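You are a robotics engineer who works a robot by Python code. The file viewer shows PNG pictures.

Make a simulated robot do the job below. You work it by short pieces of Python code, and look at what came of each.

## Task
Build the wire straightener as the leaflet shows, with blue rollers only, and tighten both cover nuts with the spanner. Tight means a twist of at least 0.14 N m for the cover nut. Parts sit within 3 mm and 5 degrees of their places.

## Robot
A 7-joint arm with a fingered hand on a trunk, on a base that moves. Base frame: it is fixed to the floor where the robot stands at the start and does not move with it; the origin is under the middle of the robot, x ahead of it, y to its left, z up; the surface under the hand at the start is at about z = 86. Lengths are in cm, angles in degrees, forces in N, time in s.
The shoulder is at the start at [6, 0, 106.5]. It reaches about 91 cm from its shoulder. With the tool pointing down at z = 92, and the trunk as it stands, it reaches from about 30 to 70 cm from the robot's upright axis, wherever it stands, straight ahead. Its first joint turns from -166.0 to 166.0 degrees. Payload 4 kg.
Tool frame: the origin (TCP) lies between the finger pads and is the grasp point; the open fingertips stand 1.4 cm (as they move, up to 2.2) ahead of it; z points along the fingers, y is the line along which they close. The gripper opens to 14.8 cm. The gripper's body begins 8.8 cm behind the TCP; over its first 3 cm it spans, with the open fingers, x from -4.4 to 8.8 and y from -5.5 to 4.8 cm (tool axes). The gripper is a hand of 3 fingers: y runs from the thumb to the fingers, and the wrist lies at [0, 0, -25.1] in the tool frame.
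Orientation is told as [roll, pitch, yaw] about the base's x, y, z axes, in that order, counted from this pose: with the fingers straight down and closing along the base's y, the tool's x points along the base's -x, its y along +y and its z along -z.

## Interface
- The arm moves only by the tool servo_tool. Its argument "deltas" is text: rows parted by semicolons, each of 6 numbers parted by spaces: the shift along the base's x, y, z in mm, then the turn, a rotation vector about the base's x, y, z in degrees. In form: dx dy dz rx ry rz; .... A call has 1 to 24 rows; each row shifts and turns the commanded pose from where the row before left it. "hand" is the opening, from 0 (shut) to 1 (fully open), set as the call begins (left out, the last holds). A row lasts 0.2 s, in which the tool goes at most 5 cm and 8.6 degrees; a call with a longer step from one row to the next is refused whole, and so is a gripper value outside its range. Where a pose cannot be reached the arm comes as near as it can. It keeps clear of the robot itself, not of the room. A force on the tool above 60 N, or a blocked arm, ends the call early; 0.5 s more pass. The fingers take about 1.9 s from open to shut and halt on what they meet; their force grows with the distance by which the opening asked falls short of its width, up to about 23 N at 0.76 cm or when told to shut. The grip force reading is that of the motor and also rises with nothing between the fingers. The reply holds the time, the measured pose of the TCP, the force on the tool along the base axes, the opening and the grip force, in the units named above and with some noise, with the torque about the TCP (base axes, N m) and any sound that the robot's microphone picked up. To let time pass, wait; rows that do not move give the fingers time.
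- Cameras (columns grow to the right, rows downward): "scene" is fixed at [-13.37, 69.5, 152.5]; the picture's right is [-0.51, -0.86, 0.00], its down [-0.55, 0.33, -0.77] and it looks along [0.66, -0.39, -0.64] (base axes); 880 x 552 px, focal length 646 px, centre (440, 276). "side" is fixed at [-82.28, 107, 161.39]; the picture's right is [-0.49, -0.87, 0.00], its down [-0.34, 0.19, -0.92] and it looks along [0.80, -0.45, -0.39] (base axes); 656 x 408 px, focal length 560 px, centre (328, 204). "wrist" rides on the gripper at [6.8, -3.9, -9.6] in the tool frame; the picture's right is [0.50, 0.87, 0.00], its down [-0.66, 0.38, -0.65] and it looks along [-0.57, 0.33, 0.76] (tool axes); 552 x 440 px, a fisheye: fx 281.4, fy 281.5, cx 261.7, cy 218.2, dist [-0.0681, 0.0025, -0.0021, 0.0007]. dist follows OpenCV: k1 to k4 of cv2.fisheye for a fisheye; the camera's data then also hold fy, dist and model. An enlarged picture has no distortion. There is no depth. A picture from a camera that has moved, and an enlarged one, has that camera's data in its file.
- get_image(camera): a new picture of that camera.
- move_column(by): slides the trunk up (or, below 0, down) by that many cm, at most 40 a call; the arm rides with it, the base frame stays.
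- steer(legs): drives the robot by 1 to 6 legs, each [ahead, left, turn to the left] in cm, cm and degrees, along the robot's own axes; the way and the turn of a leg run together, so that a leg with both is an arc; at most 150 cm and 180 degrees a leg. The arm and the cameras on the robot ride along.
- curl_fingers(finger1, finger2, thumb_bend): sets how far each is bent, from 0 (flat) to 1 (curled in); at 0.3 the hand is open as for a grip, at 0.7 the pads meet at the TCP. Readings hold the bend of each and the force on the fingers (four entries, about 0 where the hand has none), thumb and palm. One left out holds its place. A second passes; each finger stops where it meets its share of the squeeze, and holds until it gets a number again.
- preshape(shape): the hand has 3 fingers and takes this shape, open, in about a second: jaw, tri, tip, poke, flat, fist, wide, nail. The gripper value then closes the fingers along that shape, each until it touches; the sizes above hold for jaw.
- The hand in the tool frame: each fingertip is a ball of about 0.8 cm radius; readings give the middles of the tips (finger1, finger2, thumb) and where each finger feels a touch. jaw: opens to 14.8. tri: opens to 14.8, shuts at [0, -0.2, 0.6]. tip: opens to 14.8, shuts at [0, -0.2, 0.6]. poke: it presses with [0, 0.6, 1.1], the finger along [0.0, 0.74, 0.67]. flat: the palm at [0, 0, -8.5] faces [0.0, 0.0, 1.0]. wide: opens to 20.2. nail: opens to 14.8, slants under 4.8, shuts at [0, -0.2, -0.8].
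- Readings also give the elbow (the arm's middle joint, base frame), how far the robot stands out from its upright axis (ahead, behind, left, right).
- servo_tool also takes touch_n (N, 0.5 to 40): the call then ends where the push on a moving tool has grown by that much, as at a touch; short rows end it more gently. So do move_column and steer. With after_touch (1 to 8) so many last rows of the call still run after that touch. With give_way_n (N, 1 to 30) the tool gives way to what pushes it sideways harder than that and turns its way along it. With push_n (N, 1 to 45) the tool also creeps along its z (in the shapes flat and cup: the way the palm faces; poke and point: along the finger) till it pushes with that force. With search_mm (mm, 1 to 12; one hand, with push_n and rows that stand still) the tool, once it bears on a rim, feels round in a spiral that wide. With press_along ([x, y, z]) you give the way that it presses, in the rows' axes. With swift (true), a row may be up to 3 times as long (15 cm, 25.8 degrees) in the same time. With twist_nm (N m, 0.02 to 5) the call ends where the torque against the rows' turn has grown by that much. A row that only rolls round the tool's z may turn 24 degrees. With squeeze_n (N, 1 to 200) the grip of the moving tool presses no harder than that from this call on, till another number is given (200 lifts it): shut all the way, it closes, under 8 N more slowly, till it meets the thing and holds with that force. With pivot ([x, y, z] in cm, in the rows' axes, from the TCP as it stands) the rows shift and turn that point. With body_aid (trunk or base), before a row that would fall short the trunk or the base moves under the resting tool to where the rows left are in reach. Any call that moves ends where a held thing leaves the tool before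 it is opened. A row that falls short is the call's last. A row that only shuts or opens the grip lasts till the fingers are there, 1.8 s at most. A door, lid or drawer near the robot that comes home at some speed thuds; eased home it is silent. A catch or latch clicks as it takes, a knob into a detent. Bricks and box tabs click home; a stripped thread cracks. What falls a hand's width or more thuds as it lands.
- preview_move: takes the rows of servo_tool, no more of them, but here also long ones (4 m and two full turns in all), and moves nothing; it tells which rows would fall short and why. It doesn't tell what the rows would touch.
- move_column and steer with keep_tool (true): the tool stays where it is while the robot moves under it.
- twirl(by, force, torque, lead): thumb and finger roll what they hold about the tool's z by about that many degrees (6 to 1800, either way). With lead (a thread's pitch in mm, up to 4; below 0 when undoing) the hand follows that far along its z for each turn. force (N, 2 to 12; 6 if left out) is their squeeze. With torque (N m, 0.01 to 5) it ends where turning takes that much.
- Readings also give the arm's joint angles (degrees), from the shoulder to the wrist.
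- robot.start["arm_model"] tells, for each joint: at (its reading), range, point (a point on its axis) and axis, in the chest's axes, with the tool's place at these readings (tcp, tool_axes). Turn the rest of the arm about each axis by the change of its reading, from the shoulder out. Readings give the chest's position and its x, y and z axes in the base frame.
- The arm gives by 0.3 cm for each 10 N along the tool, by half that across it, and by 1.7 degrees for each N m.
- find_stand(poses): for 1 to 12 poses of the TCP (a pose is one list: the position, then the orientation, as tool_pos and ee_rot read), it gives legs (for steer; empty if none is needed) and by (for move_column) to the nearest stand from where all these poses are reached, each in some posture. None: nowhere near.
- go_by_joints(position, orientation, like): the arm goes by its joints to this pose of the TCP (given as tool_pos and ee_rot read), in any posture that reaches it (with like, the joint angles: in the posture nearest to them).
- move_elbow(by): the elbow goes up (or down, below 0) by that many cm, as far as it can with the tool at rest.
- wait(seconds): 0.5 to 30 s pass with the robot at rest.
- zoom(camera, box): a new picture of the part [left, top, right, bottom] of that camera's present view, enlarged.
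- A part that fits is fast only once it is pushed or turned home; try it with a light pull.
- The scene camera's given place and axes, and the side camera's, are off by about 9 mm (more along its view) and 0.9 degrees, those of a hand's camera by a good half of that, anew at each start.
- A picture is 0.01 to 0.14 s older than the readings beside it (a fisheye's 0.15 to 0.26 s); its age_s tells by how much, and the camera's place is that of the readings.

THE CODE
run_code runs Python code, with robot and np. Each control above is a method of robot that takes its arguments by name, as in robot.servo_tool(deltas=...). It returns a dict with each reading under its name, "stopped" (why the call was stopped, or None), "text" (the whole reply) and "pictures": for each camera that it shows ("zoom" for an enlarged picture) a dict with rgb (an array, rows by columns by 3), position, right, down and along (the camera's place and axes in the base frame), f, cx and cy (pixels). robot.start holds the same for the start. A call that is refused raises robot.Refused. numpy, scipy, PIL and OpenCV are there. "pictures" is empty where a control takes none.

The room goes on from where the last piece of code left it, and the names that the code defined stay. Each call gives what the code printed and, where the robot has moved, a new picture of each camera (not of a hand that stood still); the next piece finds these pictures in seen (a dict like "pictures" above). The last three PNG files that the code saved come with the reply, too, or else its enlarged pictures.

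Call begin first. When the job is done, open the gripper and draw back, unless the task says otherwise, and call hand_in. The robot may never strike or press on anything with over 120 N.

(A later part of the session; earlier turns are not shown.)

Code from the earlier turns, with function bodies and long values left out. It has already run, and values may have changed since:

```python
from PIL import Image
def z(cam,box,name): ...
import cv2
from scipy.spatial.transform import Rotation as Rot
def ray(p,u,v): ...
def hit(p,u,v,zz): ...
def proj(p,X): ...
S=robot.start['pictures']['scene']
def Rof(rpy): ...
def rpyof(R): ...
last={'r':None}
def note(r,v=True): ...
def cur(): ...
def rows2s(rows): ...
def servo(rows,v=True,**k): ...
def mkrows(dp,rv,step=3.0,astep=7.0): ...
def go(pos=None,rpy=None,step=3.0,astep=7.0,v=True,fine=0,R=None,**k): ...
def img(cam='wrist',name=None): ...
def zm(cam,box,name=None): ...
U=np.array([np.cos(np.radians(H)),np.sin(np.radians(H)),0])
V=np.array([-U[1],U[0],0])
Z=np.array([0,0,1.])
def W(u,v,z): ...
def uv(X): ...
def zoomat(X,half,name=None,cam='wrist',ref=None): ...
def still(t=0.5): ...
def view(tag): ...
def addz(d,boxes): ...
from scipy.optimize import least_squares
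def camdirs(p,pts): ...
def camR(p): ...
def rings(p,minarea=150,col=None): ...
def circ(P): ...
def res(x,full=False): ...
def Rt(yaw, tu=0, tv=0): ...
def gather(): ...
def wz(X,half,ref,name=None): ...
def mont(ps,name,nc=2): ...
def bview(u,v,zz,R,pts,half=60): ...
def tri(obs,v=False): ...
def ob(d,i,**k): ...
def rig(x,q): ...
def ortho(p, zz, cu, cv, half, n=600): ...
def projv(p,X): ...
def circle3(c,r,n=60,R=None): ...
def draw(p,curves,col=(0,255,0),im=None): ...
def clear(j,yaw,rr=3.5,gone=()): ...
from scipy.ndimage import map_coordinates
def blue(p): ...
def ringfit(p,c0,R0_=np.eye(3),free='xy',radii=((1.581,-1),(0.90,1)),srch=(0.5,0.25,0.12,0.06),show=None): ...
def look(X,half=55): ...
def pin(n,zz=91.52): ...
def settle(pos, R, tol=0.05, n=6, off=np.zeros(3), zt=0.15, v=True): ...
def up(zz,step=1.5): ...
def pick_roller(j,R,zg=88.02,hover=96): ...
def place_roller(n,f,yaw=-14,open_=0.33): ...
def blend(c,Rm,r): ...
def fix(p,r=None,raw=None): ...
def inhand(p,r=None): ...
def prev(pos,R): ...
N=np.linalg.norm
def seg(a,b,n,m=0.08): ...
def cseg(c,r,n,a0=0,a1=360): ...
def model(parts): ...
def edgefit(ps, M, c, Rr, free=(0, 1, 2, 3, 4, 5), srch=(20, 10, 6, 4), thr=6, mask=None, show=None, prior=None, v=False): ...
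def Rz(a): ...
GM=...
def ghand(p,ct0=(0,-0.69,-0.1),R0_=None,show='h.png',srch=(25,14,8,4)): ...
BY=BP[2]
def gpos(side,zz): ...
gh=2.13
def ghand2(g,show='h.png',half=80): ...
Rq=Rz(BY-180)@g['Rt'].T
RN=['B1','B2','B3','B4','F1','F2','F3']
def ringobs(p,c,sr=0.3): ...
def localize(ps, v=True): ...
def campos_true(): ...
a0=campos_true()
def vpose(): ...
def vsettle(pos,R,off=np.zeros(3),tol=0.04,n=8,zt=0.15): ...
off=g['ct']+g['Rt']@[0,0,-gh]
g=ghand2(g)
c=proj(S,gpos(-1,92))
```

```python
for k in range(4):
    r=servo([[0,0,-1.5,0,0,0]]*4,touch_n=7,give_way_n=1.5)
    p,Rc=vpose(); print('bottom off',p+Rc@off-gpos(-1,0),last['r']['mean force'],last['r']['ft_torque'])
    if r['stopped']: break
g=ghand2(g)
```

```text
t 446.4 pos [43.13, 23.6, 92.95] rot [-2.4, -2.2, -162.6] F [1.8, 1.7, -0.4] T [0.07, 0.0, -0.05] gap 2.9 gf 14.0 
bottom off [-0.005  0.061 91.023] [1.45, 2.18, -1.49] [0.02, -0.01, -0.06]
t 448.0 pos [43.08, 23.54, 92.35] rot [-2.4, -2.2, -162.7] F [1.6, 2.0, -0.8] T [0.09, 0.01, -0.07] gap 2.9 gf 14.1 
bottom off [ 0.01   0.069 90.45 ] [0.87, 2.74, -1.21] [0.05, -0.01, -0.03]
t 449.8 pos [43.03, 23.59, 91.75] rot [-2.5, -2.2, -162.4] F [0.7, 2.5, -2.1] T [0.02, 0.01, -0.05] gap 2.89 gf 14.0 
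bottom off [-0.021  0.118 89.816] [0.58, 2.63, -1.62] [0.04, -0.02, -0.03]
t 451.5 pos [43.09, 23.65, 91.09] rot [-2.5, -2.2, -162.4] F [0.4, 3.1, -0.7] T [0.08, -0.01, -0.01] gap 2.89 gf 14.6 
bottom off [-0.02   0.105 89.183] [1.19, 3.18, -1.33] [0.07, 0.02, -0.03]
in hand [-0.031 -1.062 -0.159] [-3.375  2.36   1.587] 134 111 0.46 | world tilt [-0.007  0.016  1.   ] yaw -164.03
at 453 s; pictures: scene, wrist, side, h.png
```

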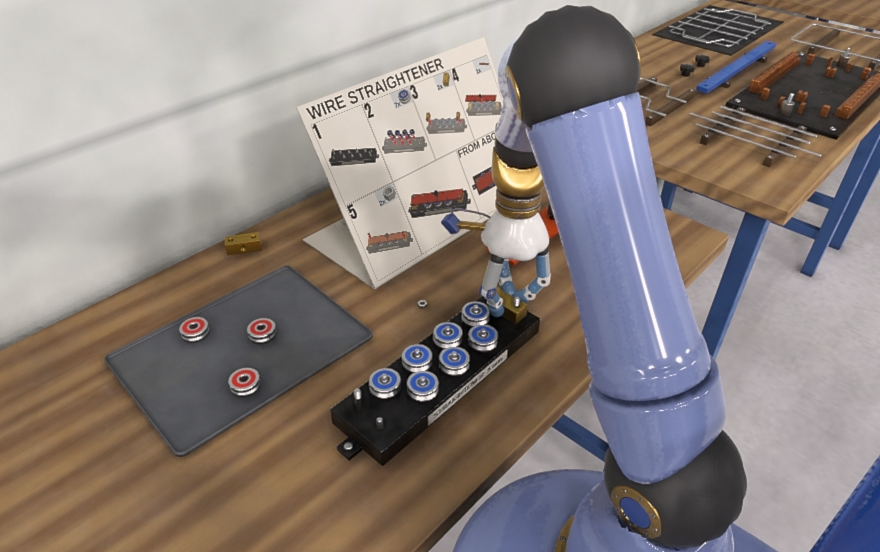

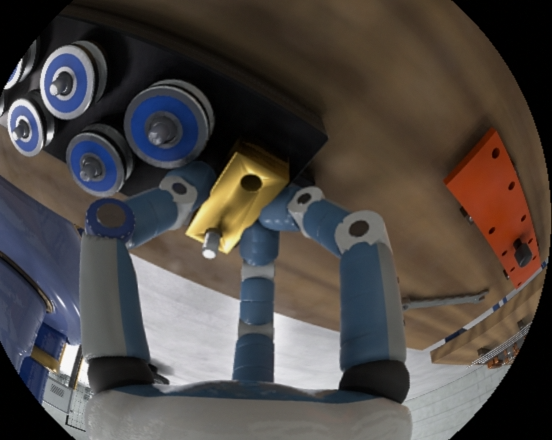

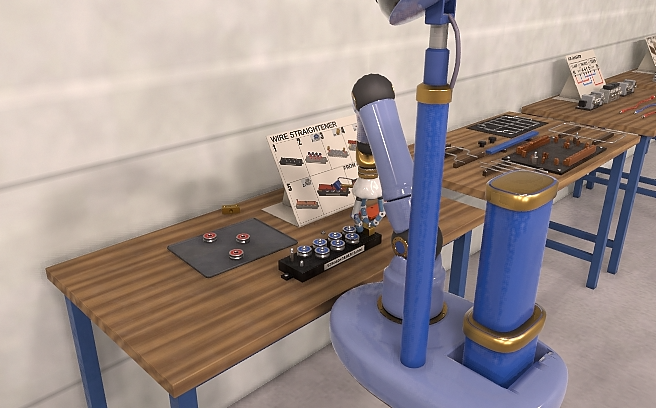

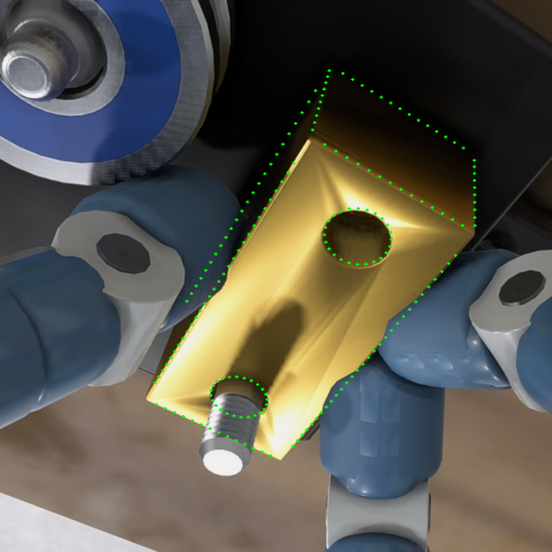

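```python
r=servo([[0,0,-1.2,0,0,0]]*6,touch_n=7,give_way_n=1.5)
p,Rc=vpose(); print('bottom off',p+Rc@off-gpos(-1,0),last['r']['mean force'],last['r']['ft_torque'])
r=servo([[0]*6]*2,hand=0.32); r=still(0.5); print(r['fingertips'],r['finger forces'],r['mean force'])
r=servo([[0,0,4,0,0,0]]*4+[[0,0,8,0,0,0]]*3,touch_n=6)
go(gpos(-1,95)+0.5*V,R=Rt(BY-180),hand=0.5)
p=look(gpos(-1,90.5),70); sh=localize(fix(img('wrist')))
g=edgefit(p,GM,gpos(-1,91.0)+sh,Rz(BY-180),show='a.png',srch=(10,6,4,3)); print(g['c']-sh-gpos(-1,0),g['yaw'],g['R'][:,2],g['inl'])
c=proj(S,gpos(-1,90)); zm('scene',[c[0]-55,c[1]-45,c[0]+55,c[1]+30],'b.png')
```

```text
t 453.9 pos [43.05, 23.75, 90.97] rot [-2.7, -2.1, -162.5] F [0.4, 2.2, 0.1] T [0.06, 0.05, -0.01] gap 2.9 gf 13.5 STOP:stopped in row 5: the force on the tool changed by as much as was asked; the commanded pose now lies on the row's line, as far along as the tool got
bottom off [-0.008  0.112 89.104] [0.32, 1.49, -0.54] [0.08, 0.01, 0.01]
t 456.0 pos [43.15, 23.45, 91.08] rot [-2.5, -2.1, -162.3] F [0.26, 0.11, 0.21] T [-0.03, -0.02, 0.01] gap 4.84 gf 0.1 
[[2.81, 1.58, 0.59], [-2.69, 1.57, 0.56], [-0.01, -3.2, 0.6]] [0.0, 0.1, 0.0, 0.0, 0.1, 0.1] [0.28, 0.2, -0.1]
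t 458.6 pos [43.07, 23.74, 95.01] rot [-2.5, -2.1, -162.3] F [0.4, -0.6, 0.0] T [0.03, 0.01, 0.02] gap 4.79 gf 0.0 
t 459.3 pos [42.66, 24.83, 94.85] rot [-0.3, -0.1, -164.0] F [-0.4, -0.2, -0.4] T [-0.01, 0.02, 0.02] gap 7.19 gf 0.1 
assembly seen shifted [ 0.001 -0.011  0.054 -0.007] rings 6 pts 239 med 0.013
[ 0.118  0.06  91.456] -163.7126890311581 [-0.012 -0.017  1.   ] 112
at 460 s; pictures: scene, wrist, side, a.png, b.png
```

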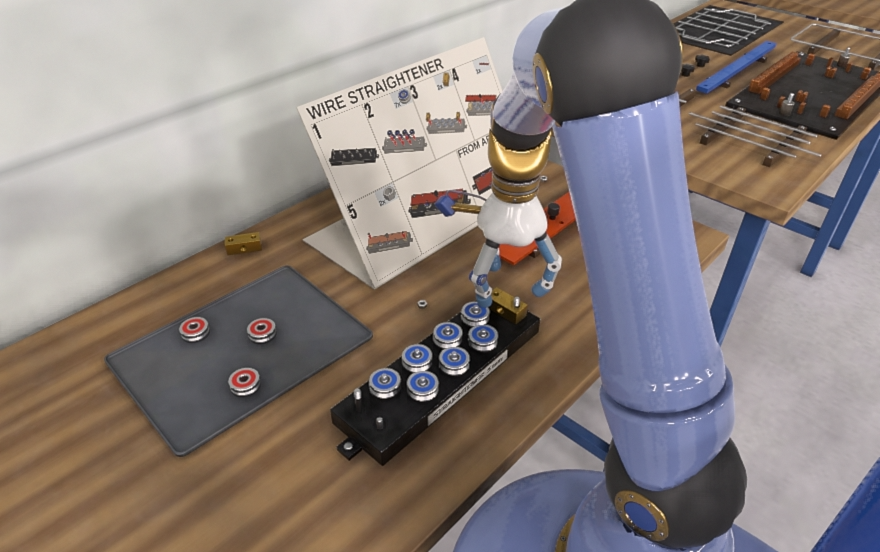

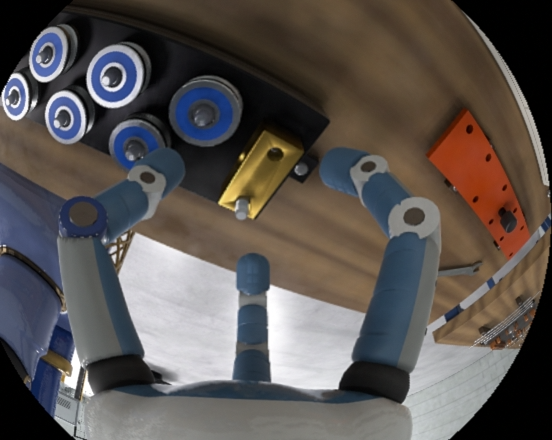

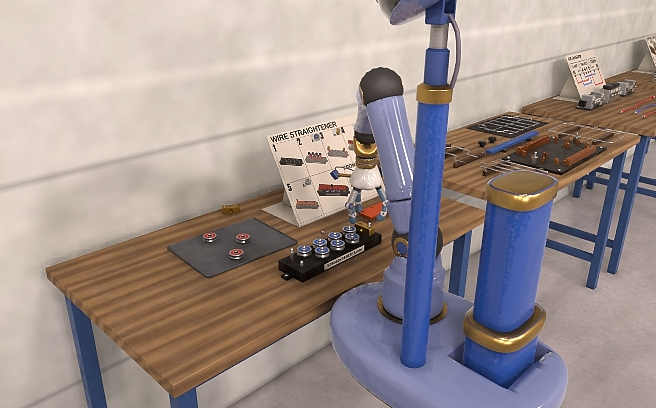

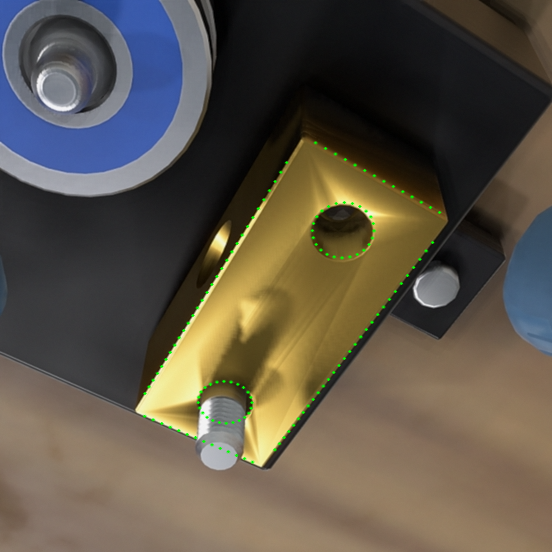

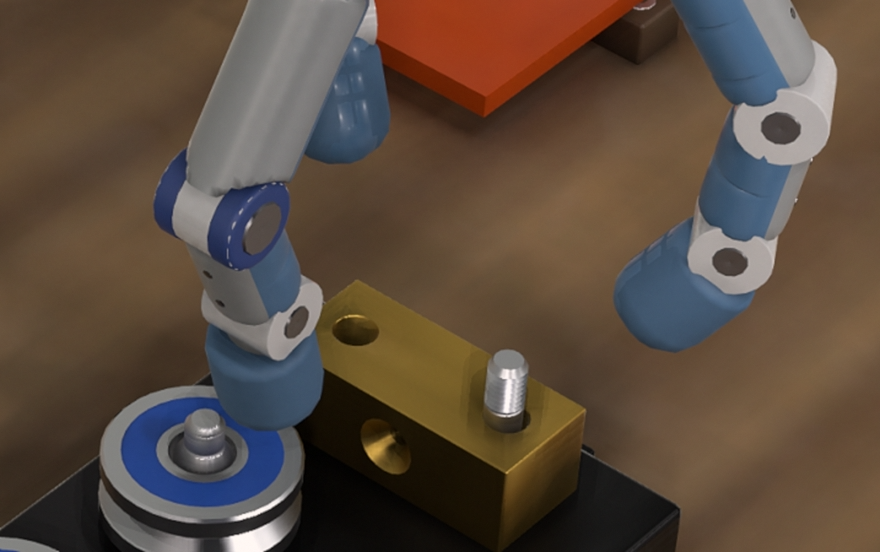

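```python
def lookv(X,half):
    p=look(X,half); sh=localize(fix(img('wrist')),False); p=dict(p); p['position']=p['position']-sh; p['ptool']=p['ptool']-sh; return p
pa=lookv(gpos(-1,90.5),70)
up(98); go(gpos(-1,98),R=Rt(-100),v=False); go(gpos(-1,95.5),R=Rt(-100),v=False)
pb=lookv(gpos(-1,90.5),70)
up(98); go(gpos(-1,98)-3*V,R=Rt(30),v=False); go(gpos(-1,95)-3*V-U,R=Rt(30),v=False)
pc=lookv(gpos(-1,90.5),70)
g=edgefit([pa,pb,pc],GM,gpos(-1,91.1),Rz(BY-180),show='a.png',srch=(14,8,4,3)); print(g['c']-gpos(-1,0),g['yaw'],g['R'][:,2],g['inl'],g['n'])
mont([pa,pb,pc],'b.png',3)
```

```text
[-0.052 -0.077 91.166] -164.02957728899008 [-0.004  0.032  0.999] 273 350
at 471 s; pictures: scene, wrist, side, a.png, b.png
```

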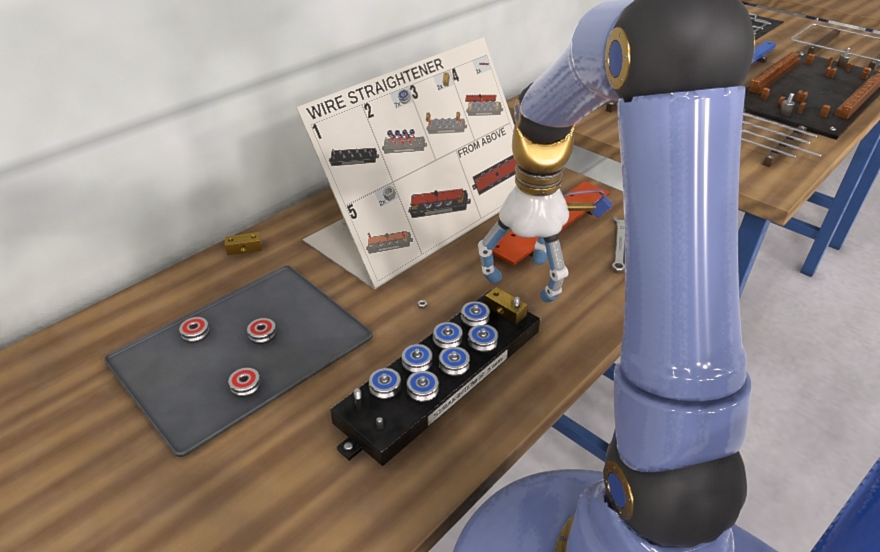

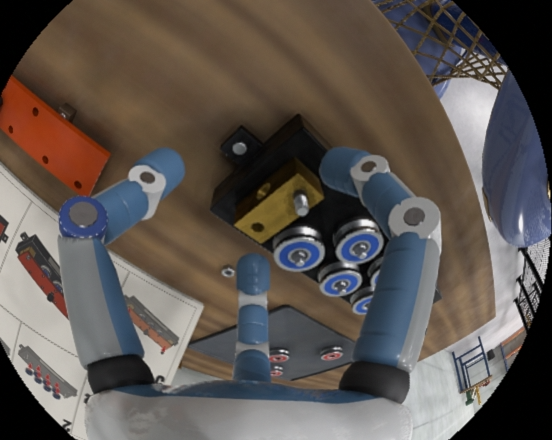

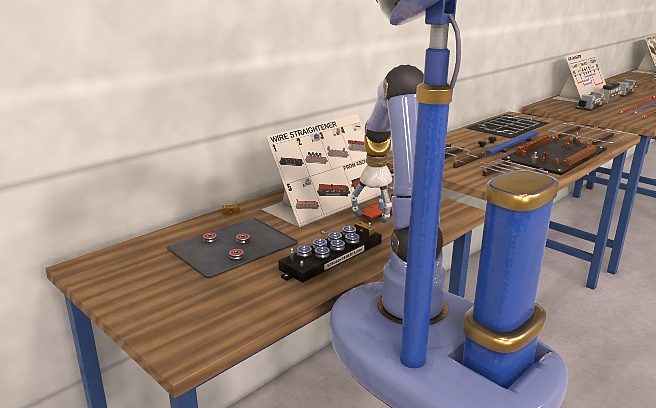

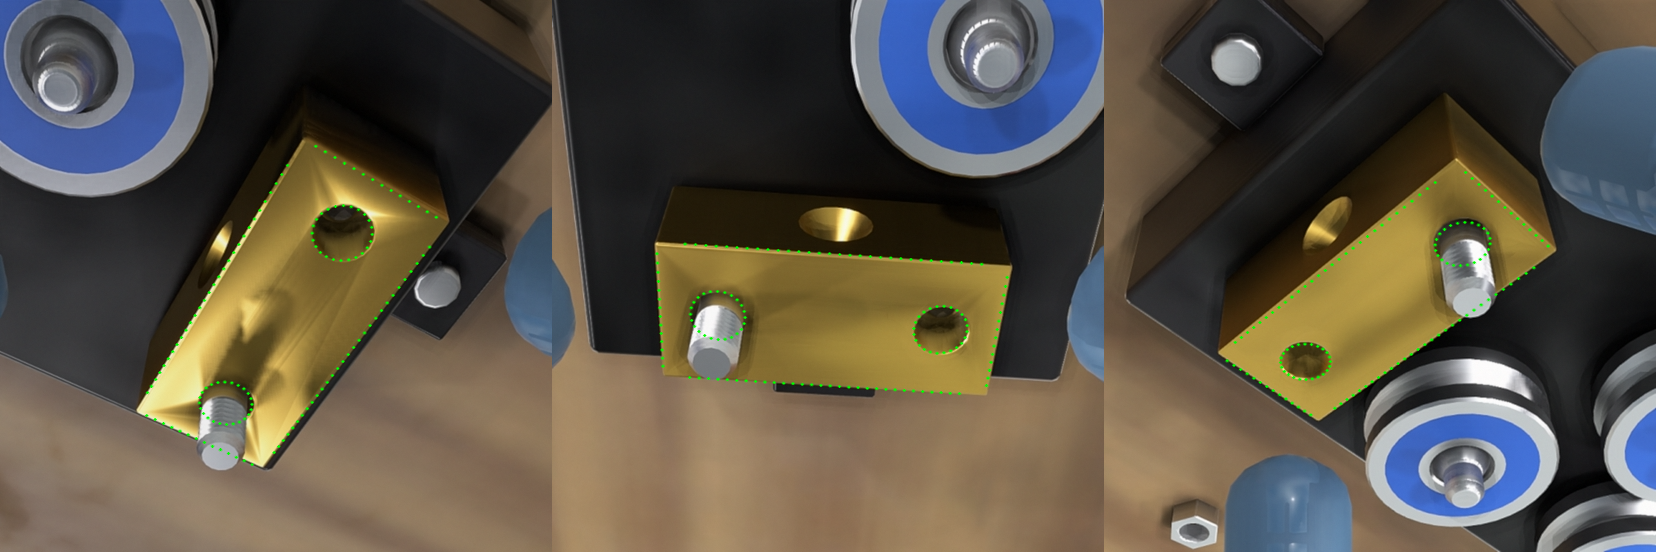

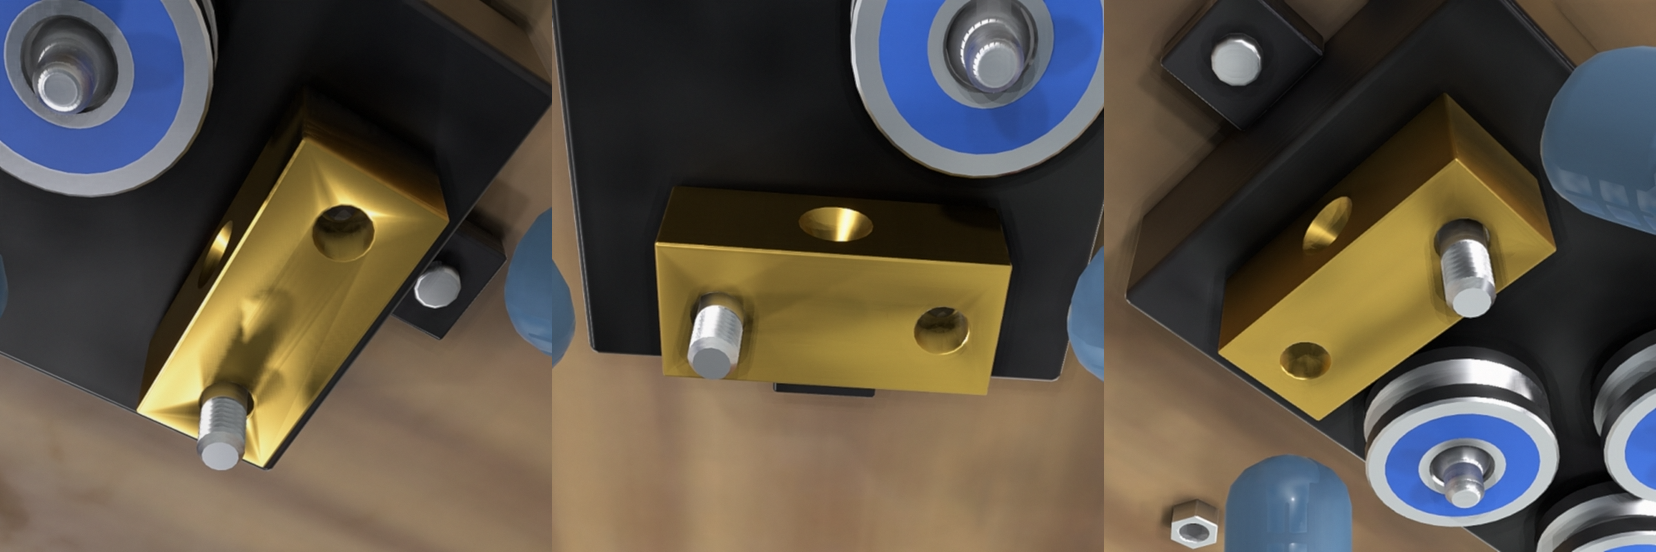

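```python
def T(name,*obs):
    X,e=tri([(p,(a,b)) for p,a,b in obs]); print(name,uv(X),e); return X
T('stud',(pa,218,456),(pb,160,363),(pc,368,302))
T('top +U+V',(pa,303,138),(pb,459,265),(pc,217,419))
T('top +U-V',(pa,448,218),(pb,435,394),(pc,114,353))
T('top -U+V',(pa,136,411),(pb,104,242),(pc,453,250))
T('top -U-V',(pa,264,469),(pb,111,375),(pc,353,159))
T('bot +U+V',(pa,305,92),(pb,448,203))
T('bot -U+V',(pb,125,186),(pc,432,178))
T('bot +U-V',(pa,433,163),(pc,120,277))
T('plate +U-V',(pb,506,379),(pc,23,298),(pa,552,98))
T('hole',(pa,343,232),(pb,390,330),(pc,201,361))
```

```text
stud [45.791 12.24  92.637] [0.026, 0.028, 0.016]
top +U+V [50.514 13.528 91.094] [0.012, 0.03, 0.038]
top +U-V [50.582 10.961 91.108] [0.015, 0.022, 0.013]
top -U+V [44.75  13.449 91.108] [0.005, 0.017, 0.013]
top -U-V [44.764 10.868 91.142] [0.016, 0.015, 0.01]
bot +U+V [50.518 13.542 89.08 ] [0.121, 0.121]
bot -U+V [44.778 13.422 88.903] [0.03, 0.03]
bot +U-V [50.526 10.898 88.95 ] [0.033, 0.033]
plate +U-V [52.423  9.893 88.885] [0.058, 0.028, 0.046]
hole [49.576 12.22  91.127] [0.003, 0.012, 0.009]
at 471 s; pictures: none, as the robot has not moved
```

```python
gl,gw,gh=2.9,1.29,2.2
GTOP=[seg((-gl,-gw,0),(gl,-gw,0),30),seg((-gl,gw,0),(gl,gw,0),30),seg((gl,-gw,0),(gl,gw,0),14),seg((-gl,-gw,0),(-gl,gw,0),14),cseg((1.9,0,0),0.47,24),cseg((-1.9,0,0),0.47,24)]
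GM=model(GTOP)
GM2=model(GTOP+[seg((-gl,-gw,-gh),(-gl,gw,-gh),14),seg((-gl,-gw,-gh),(gl,-gw,-gh),24),seg((-gl,gw,0),(-gl,gw,-gh),10),seg((-gl,-gw,0),(-gl,-gw,-gh),10)])
up(100)
go(W(55,35,102),R=Rt(-14.5),hand=0.35)
go(W(80,36,97),R=Rt(-30,15))
G2=W(92,28,87.5)
pa=look(G2,50)
go(W(84,36,95),R=Rt(-60,22))
pb=look(G2,50); pw=fix(img('wrist'))
mont([pa,pb],'a.png',2)
Image.fromarray(ortho(pw,86.05,86,30,14,700)).save('b.png')
```

```text
t 474.3 pos [43.75, 48.42, 101.69] rot [0.0, 0.2, -14.2] F [0.3, 0.4, -0.7] T [0.0, 0.02, 0.0] gap 5.23 gf 0.1 
t 476.5 pos [67.41, 55.97, 97.44] rot [10.8, -10.0, -31.2] F [-0.3, -0.5, 0.0] T [0.03, -0.04, -0.02] gap 5.23 gf 0.1 
t 478.8 pos [71.38, 57.22, 94.82] rot [21.6, -5.6, -60.9] F [-0.1, 0.3, 0.1] T [0.0, -0.02, -0.02] gap 5.23 gf 0.1
at 479 s; pictures: scene, wrist, side, a.png, b.png
```

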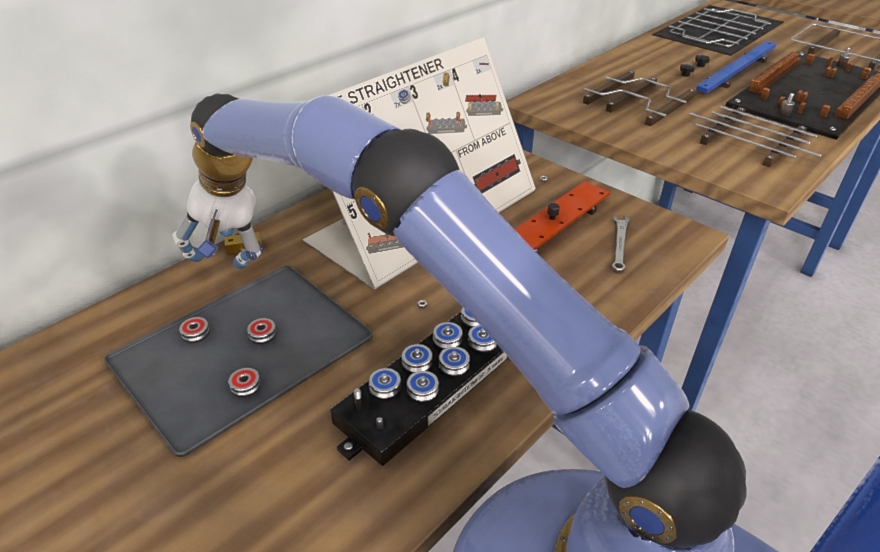

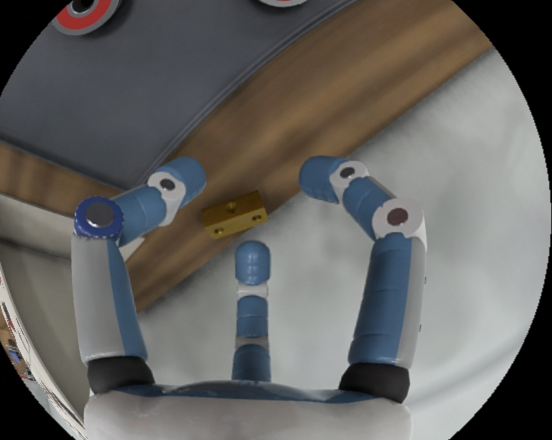

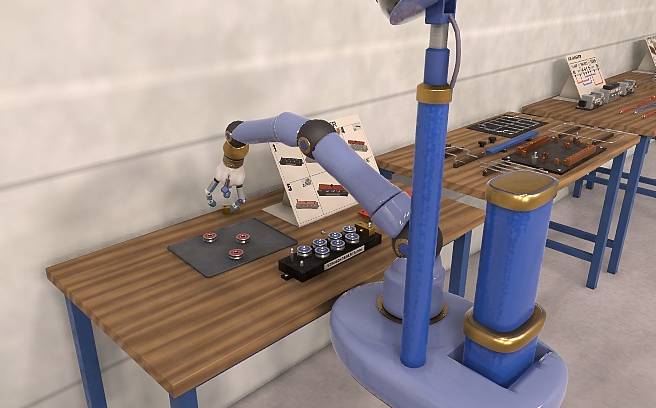

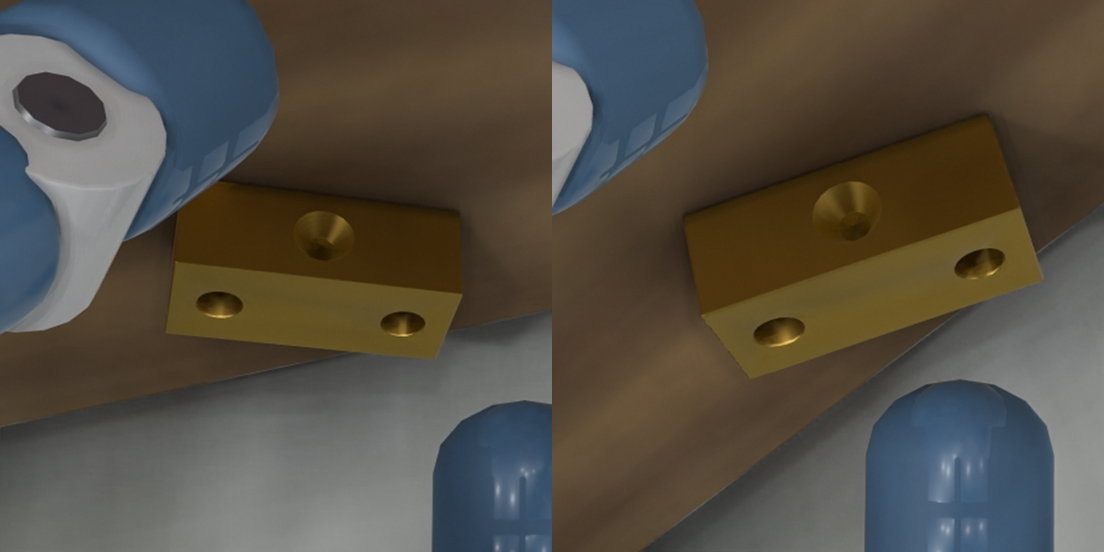

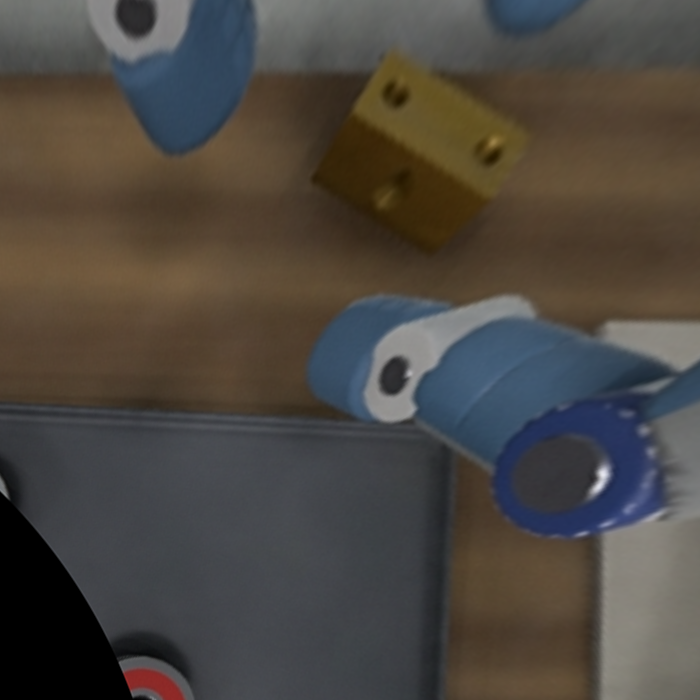

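```python
g2=edgefit([pa,pb],GM,W(92.5,28.4,88.22),Rz(75.5),free=(0,1,5),srch=(30,15,8,4),show='c.png'); print(uv(g2['c']),g2['yaw'],g2['inl'])
go(W(70,42,102),R=Rt(-60,0))
go(W(52,58,102),R=Rt(-150,0),astep=6)
r=note(robot.move_column(by=9.2)); print(r['trunk travel left (down, up)'],r['chest position'])
go(W(52,60,91.5),R=Rt(-160,0))
still(0.6); ref=img('wrist'); pA=wz(W(25,42,90),90,ref,'a.png'); print(uv(pA['position']))
zm('side',[320,240,480,380],'b.png')
```

```text
[92.337 28.512 88.22 ] 73.47395935749682 116
t 481.0 pos [56.33, 59.11, 102.14] rot [0.1, 0.0, -59.9] F [-0.4, 0.0, 0.4] T [0.0, 0.0, -0.01] gap 5.23 gf 0.0 
t 484.5 pos [34.7, 69.85, 101.84] rot [-0.1, 0.2, -150.4] F [0.4, -0.1, 0.1] T [0.01, -0.01, 0.02] gap 5.23 gf 0.1 
t 486.2 pos [34.63, 69.83, 111.05] rot [0.0, 0.2, -150.2] F [-0.1, -1.3, -0.6] T [-0.01, 0.03, -0.03] gap 5.23 gf 0.1 
[-58.9, 0.1] [-1.88, 34.74, 115.44]
t 488.0 pos [34.08, 71.43, 91.57] rot [-0.1, 0.0, -159.9] F [0.5, -0.3, -0.6] T [-0.01, 0.06, -0.02] gap 5.23 gf 0.1 
[ 59.436  64.394 101.815]
at 489 s; pictures: scene, wrist, side, c.png, a.png, b.png
```

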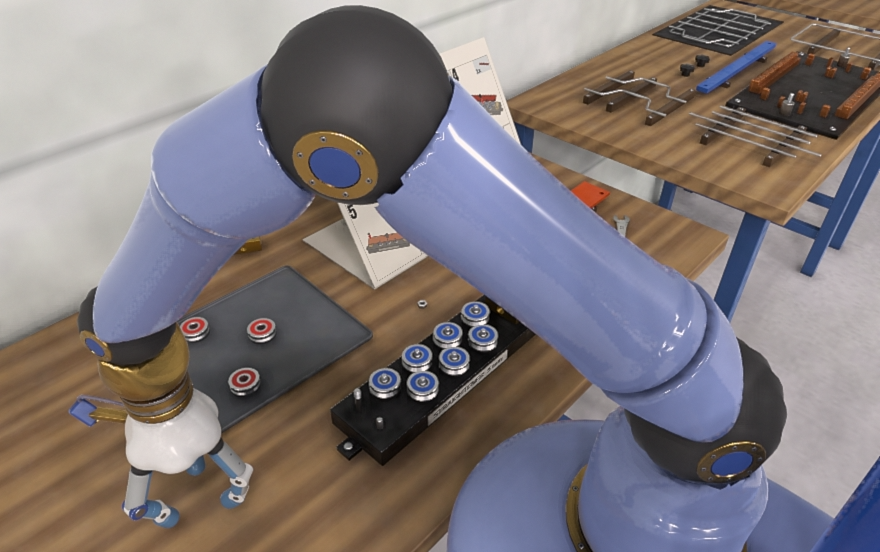

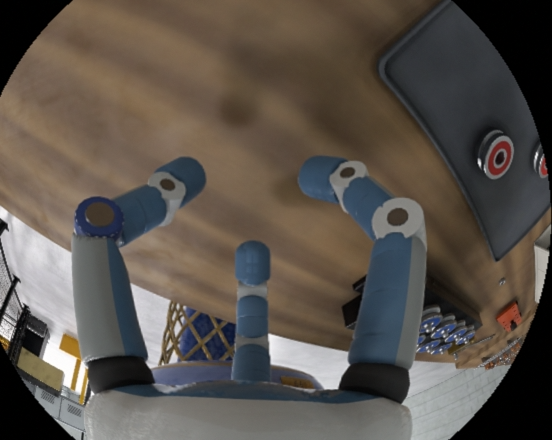

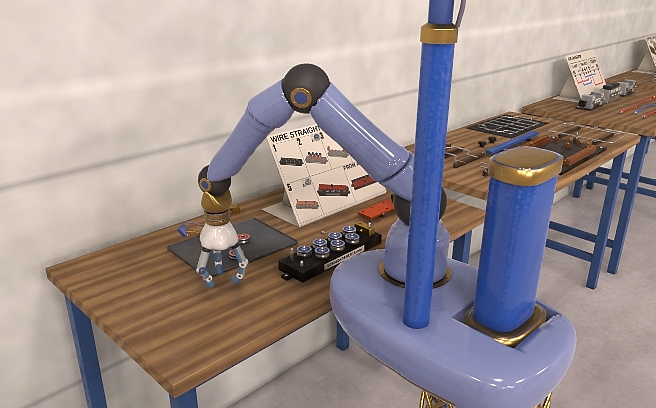

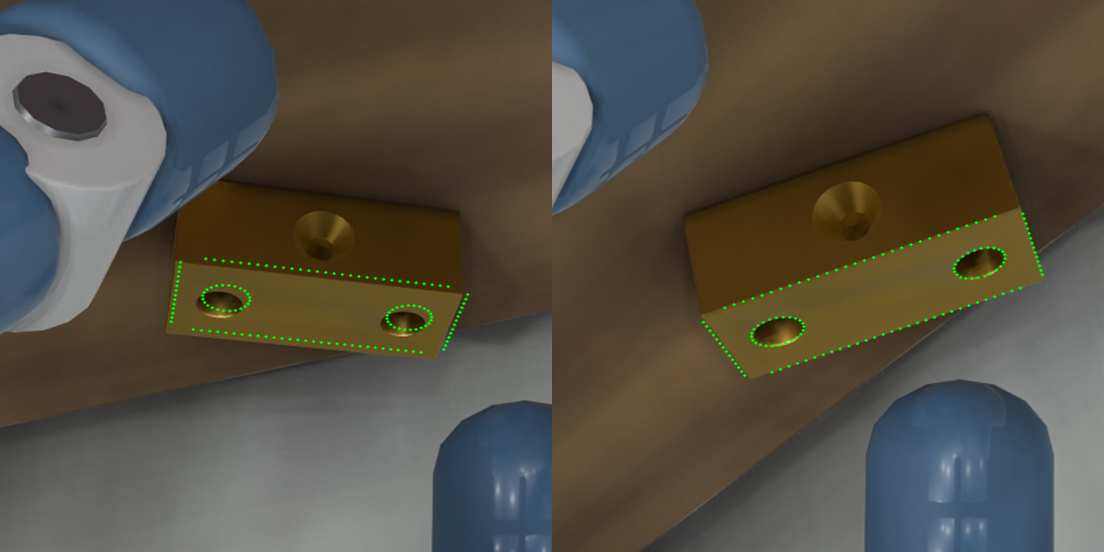

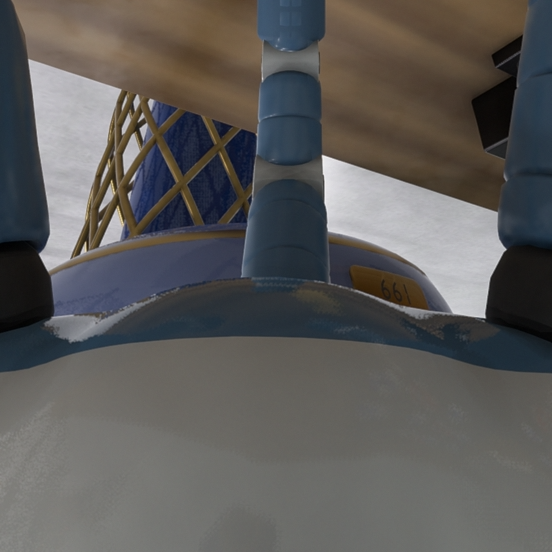

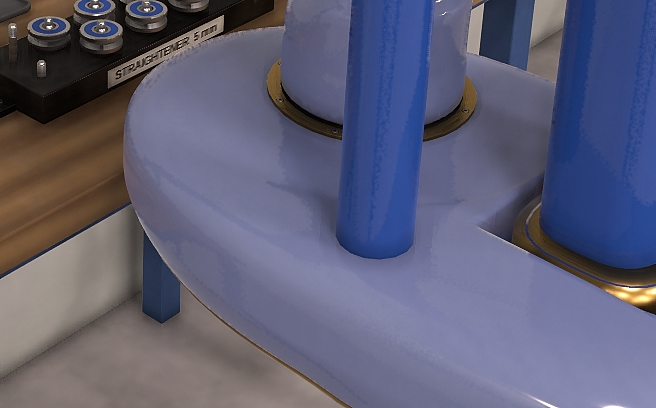

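```python
for a,b in [(380,246),(340,232),(240,224),(130,240)]:
    d=ray(pA,a,b); o=pA['position']
    print((a,b),[uv(o+d*((uu-o@U)/(d@U))).round(1).tolist() for uu in (30,27,24,20,15)])
go(W(50,62,97),R=Rt(-160,0))
go(W(46,64,91.5),R=Rt(-140,-0,-0))
Rl=Rot.from_rotvec(np.cross(-Z,(-U*0.7-V*0.7))*25/0.99,degrees=True).as_matrix()@Rt(-150)
print(prev(W(46,62,92),Rl))
go(W(46,62,92),R=Rl)
still(0.6); ref=img('wrist'); pB=wz(W(22,42,88),90,ref,'a.png'); print(uv(pB['position']))
```

```text
(380, 246) [[30.0, 37.9, 89.4], [27.0, 35.2, 88.2], [24.0, 32.5, 86.9], [20.0, 28.9, 85.2], [15.0, 24.4, 83.1]]
(340, 232) [[30.0, 41.2, 89.2], [27.0, 38.8, 87.9], [24.0, 36.5, 86.7], [20.0, 33.3, 85.0], [15.0, 29.4, 82.8]]
(240, 224) [[30.0, 48.5, 90.2], [27.0, 46.9, 89.0], [24.0, 45.2, 87.8], [20.0, 43.1, 86.3], [15.0, 40.4, 84.3]]
(130, 240) [[30.0, 54.6, 92.2], [27.0, 53.7, 91.2], [24.0, 52.7, 90.2], [20.0, 51.3, 88.9], [15.0, 49.7, 87.3]]
t 489.6 pos [31.59, 73.18, 96.95] rot [-0.1, 0.1, -159.9] F [-0.3, -0.2, -0.2] T [-0.02, -0.01, 0.0] gap 5.23 gf 0.1 
t 490.6 pos [27.13, 74.17, 91.27] rot [-0.1, -0.6, -140.0] F [-0.8, 0.7, 0.0] T [0.04, -0.01, 0.02] gap 5.23 gf 0.1 
every row is in reach
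t 491.9 pos [27.86, 71.98, 92.2] rot [13.8, -21.1, -152.7] F [0.5, 0.9, -0.3] T [-0.01, -0.02, 0.03] gap 5.23 gf 0.0 
[55.076 70.373 97.728]
at 493 s; pictures: scene, wrist, side, a.png
```

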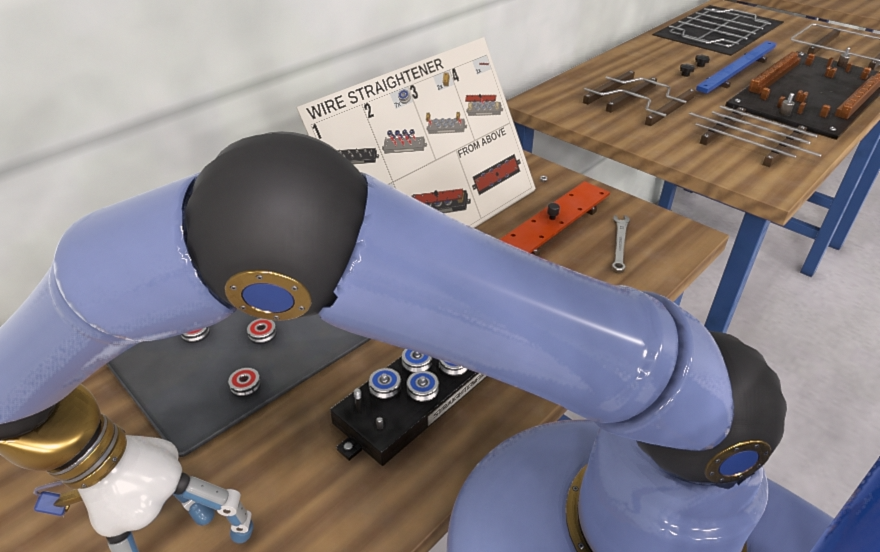

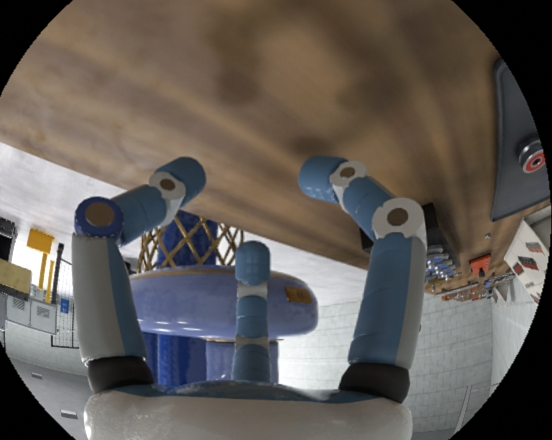

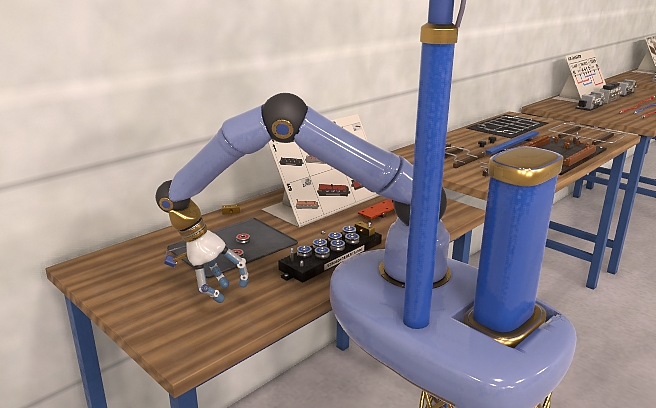

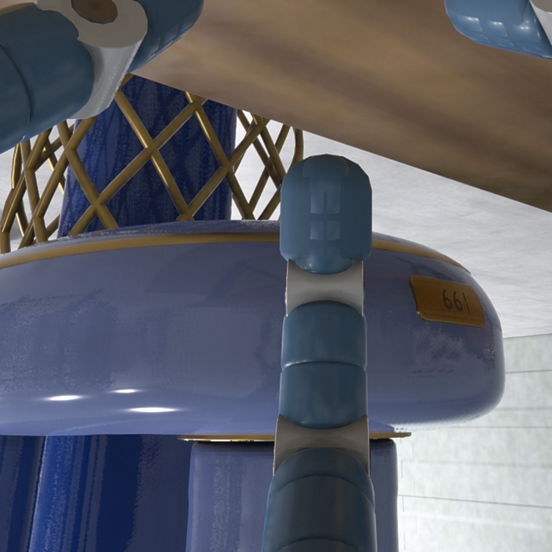

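```python
T('plate 661',(pA,396,289),(pB,455,302))
for a,b in [(440,250),(380,233),(240,219),(100,229),(504,370)]:
    d=ray(pB,a,b); o=pB['position']
    print((a,b),[uv(o+d*((uu-o@U)/(d@U))).round(1).tolist() for uu in (30,27,24,20,15,10)])
for a,b in [(300,150),(235,150),(15,170)]:
    d=ray(pB,a,b); o=pB['position']
    print('lattice',(a,b),[uv(o+d*((uu-o@U)/(d@U))).round(1).tolist() for uu in (20,15,10,5,0,-5)])
for a,b in [(125,92),(75,255)]:
    d=ray(pA,a,b); o=pA['position']
    print('latticeA',(a,b),[uv(o+d*((uu-o@U)/(d@U))).round(1).tolist() for uu in (20,15,10,5,0,-5)])
```

```text
plate 661 [30.542 37.462 91.99 ] [0.112, 0.112]
(440, 250) [[30.0, 37.9, 89.2], [27.0, 34.0, 88.2], [24.0, 30.1, 87.2], [20.0, 25.0, 85.8], [15.0, 18.5, 84.1], [10.0, 12.0, 82.4]]
(380, 233) [[30.0, 42.9, 89.0], [27.0, 39.6, 88.0], [24.0, 36.3, 87.0], [20.0, 31.9, 85.6], [15.0, 26.4, 83.8], [10.0, 21.0, 82.1]]
(240, 219) [[30.0, 51.9, 89.9], [27.0, 49.7, 88.9], [24.0, 47.5, 88.0], [20.0, 44.5, 86.7], [15.0, 40.8, 85.1], [10.0, 37.1, 83.6]]
(100, 229) [[30.0, 58.2, 91.3], [27.0, 56.8, 90.6], [24.0, 55.3, 89.8], [20.0, 53.4, 88.8], [15.0, 50.9, 87.5], [10.0, 48.5, 86.2]]
(504, 370) [[30.0, 32.6, 95.4], [27.0, 28.1, 95.1], [24.0, 23.6, 94.8], [20.0, 17.5, 94.5], [15.0, 10.0, 94.0], [10.0, 2.5, 93.5]]
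lattice (300, 150) [[20.0, 39.8, 81.1], [15.0, 35.4, 78.7], [10.0, 31.1, 76.4], [5.0, 26.7, 74.0], [0.0, 22.3, 71.6], [-5.0, 18.0, 69.3]]
lattice (235, 150) [[20.0, 45.2, 82.4], [15.0, 41.6, 80.2], [10.0, 38.0, 78.1], [5.0, 34.4, 75.9], [-0.0, 30.8, 73.7], [-5.0, 27.2, 71.5]]
lattice (15, 170) [[20.0, 58.1, 86.6], [15.0, 56.3, 85.1], [10.0, 54.6, 83.5], [5.0, 52.8, 81.9], [0.0, 51.1, 80.3], [-5.0, 49.3, 78.7]]
latticeA (125, 92) [[20.0, 54.4, 78.9], [15.0, 53.2, 76.0], [10.0, 51.9, 73.1], [5.0, 50.6, 70.2], [0.0, 49.4, 67.3], [-5.0, 48.1, 64.4]]
latticeA (75, 255) [[20.0, 54.6, 90.4], [15.0, 53.4, 88.9], [10.0, 52.1, 87.5], [5.0, 50.9, 86.0], [-0.0, 49.7, 84.6], [-5.0, 48.4, 83.1]]
at 493 s; pictures: none, as the robot has not moved
```

```python
go(W(52,58,104),R=Rt(-160,0))
r=note(robot.move_column(by=-6)); print(r['chest position'])
go(W(62,45,102),R=Rt(-196.5,0))
for f_,t_ in ((0.66,0.3),(0.68,0.35),(0.69,0.4),(0.68,0.3)):
    r=note(robot.curl_fingers(finger1=f_,finger2=f_,thumb_bend=t_),False); r=still(0.6); print(f_,t_,r['fingertips'],r['finger forces'],r['bend'])
def gframe(c,yaw,th):
    a=Rz(yaw)@[1,0,0]; n=Rz(yaw-90)@[1,0,0]; s,c_=np.sin(np.radians(th)),np.cos(np.radians(th))
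    zt=s*n-c_*Z; yt=-a; return np.c_[np.cross(yt,zt),yt,zt],a,n
for th in (28,30,32,34,36):
    Rq,a,n=gframe(g2['c'],g2['yaw'],th)
    tp=np.r_[g2['c'][:2],87.65]-a*(2.9+0.5)-0.6*Rq[:,2]
    print(th,uv(tp),prev(tp,Rq),'|',prev(tp+[0,0,4],Rq))
```

```text
t 494.0 pos [34.59, 69.95, 104.03] rot [-0.4, 0.0, -159.8] F [-0.2, 0.8, -0.4] T [-0.02, 0.01, 0.0] gap 5.23 gf 0.0 
t 495.3 pos [34.71, 69.95, 97.96] rot [-0.4, 0.0, -159.8] F [0.7, 0.2, -0.5] T [-0.02, 0.01, 0.0] gap 5.23 gf 0.1 
[-1.89, 34.73, 109.49]
t 496.9 pos [47.73, 59.65, 102.07] rot [0.0, 0.1, 163.2] F [0.1, -0.4, 0.2] T [-0.05, -0.01, 0.03] gap 5.23 gf 0.0 
0.66 0.3 [[1.39, 0.8, 0.55], [-1.41, 0.84, 0.55], [0.1, -6.86, 0.86]] [0.0, 0.0, 0.1, 0.0, 0.1, 0.1] [0.66, 0.66, 0.48]
0.68 0.35 [[1.01, 0.6, 0.57], [-1.03, 0.64, 0.62], [0.0, -7.7, 0.64]] [0.0, 0.0, 0.0, 0.0, 0.0, 0.0] [0.68, 0.68, 0.36]
0.69 0.4 [[0.9, 0.55, 0.63], [-0.74, 0.55, 0.69], [0.02, -6.41, 0.61]] [0.1, 0.0, 0.1, 0.0, 0.1, 0.1] [0.69, 0.69, 0.42]
0.68 0.3 [[1.0, 0.61, 0.61], [-1.11, 0.68, 0.56], [0.01, -7.96, 0.7]] [0.0, 0.0, 0.1, 0.0, 0.1, 0.0] [0.68, 0.68, 0.33]
28 [90.295 25.779 88.18 ] would fall short: row 1 (row 1: the arm is stretched; short by 0.7 cm and 0.0 degrees; no clear posture reache | would fall short: row 1 (row 1: the arm is stretched; short by 1.0 cm and 1.0 degrees; no clear posture reache
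30 [90.279 25.789 88.17 ] every row is in reach | every row is in reach
32 [90.264 25.798 88.159] every row is in reach | every row is in reach
34 [90.249 25.807 88.147] every row is in reach | every row is in reach
36 [90.235 25.816 88.135] every row is in reach | every row is in reach
at 504 s; pictures: scene, wrist, side
```

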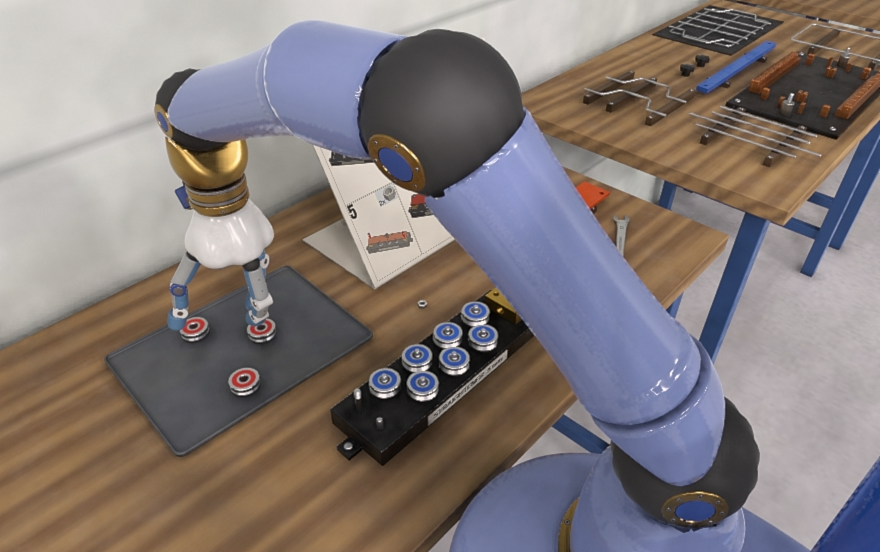

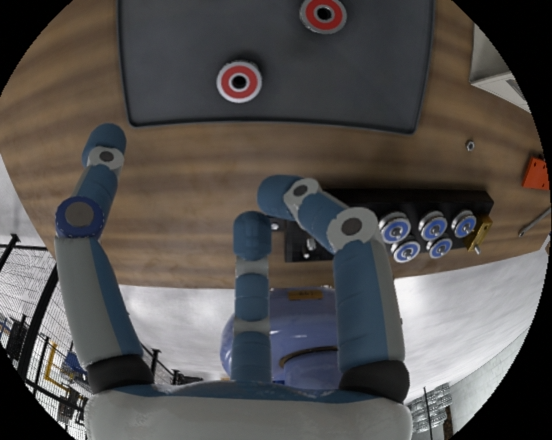

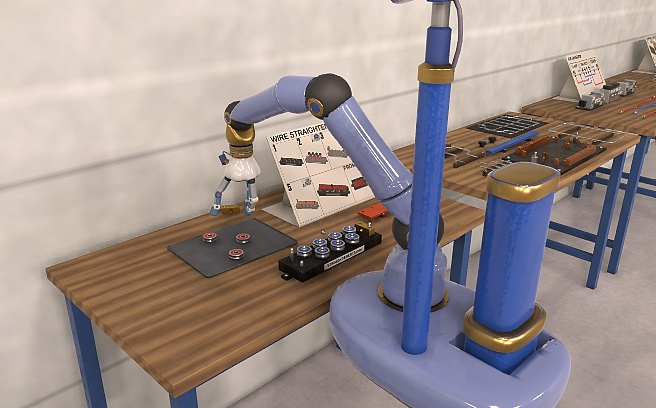

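```python
r=note(robot.curl_fingers(finger1=0.69,finger2=0.69,thumb_bend=0.3),False)
Rq,a,n=gframe(g2['c'],g2['yaw'],31)
tp=np.r_[g2['c'][:2],87.65]-a*(2.9+0.6)-0.6*Rq[:,2]
go(W(76,34,99),R=Rq,astep=5)
go(W(85,28,95),R=Rq,step=2)
r=go(tp+[0,0,4]-1.5*U,R=Rq,step=1,touch_n=4); print(r['fingertips'],r['chest position'])
p=look(g2['c'],80); pw=fix(img('wrist'))
g=edgefit(p,GM,g2['c'],Rz(g2['yaw']),free=(0,1,5),srch=(25,15,8,4),show='a.png'); print(uv(g['c']),g['yaw'],g['inl'],g['n'])
c=proj(S,g2['c']); zm('scene',[c[0]-110,c[1]-110,c[0]+90,c[1]+40],'b.png')
```

```text
t 506.5 pos [64.21, 53.28, 99.0] rot [0.0, 31.0, 163.6] F [-0.1, -0.1, -0.6] T [0.07, 0.0, 0.01] gap 7.83 gf 0.0 
t 508.1 pos [74.09, 49.47, 95.03] rot [0.0, 31.0, 163.6] F [0.1, -1.2, 0.2] T [0.0, 0.01, 0.0] gap 7.83 gf 0.1 
t 510.8 pos [78.83, 48.71, 92.14] rot [0.0, 31.1, 163.6] F [0.1, -0.2, -1.1] T [0.04, -0.02, 0.04] gap 7.83 gf 0.1 
[[0.89, 0.46, 0.57], [-0.83, 0.57, 0.6], [-0.05, -8.85, 0.42]] [-1.9, 34.72, 109.49]
[92.493 28.394 88.22 ] 73.63508441116687 113 136
at 511 s; pictures: scene, wrist, side, a.png, b.png
```

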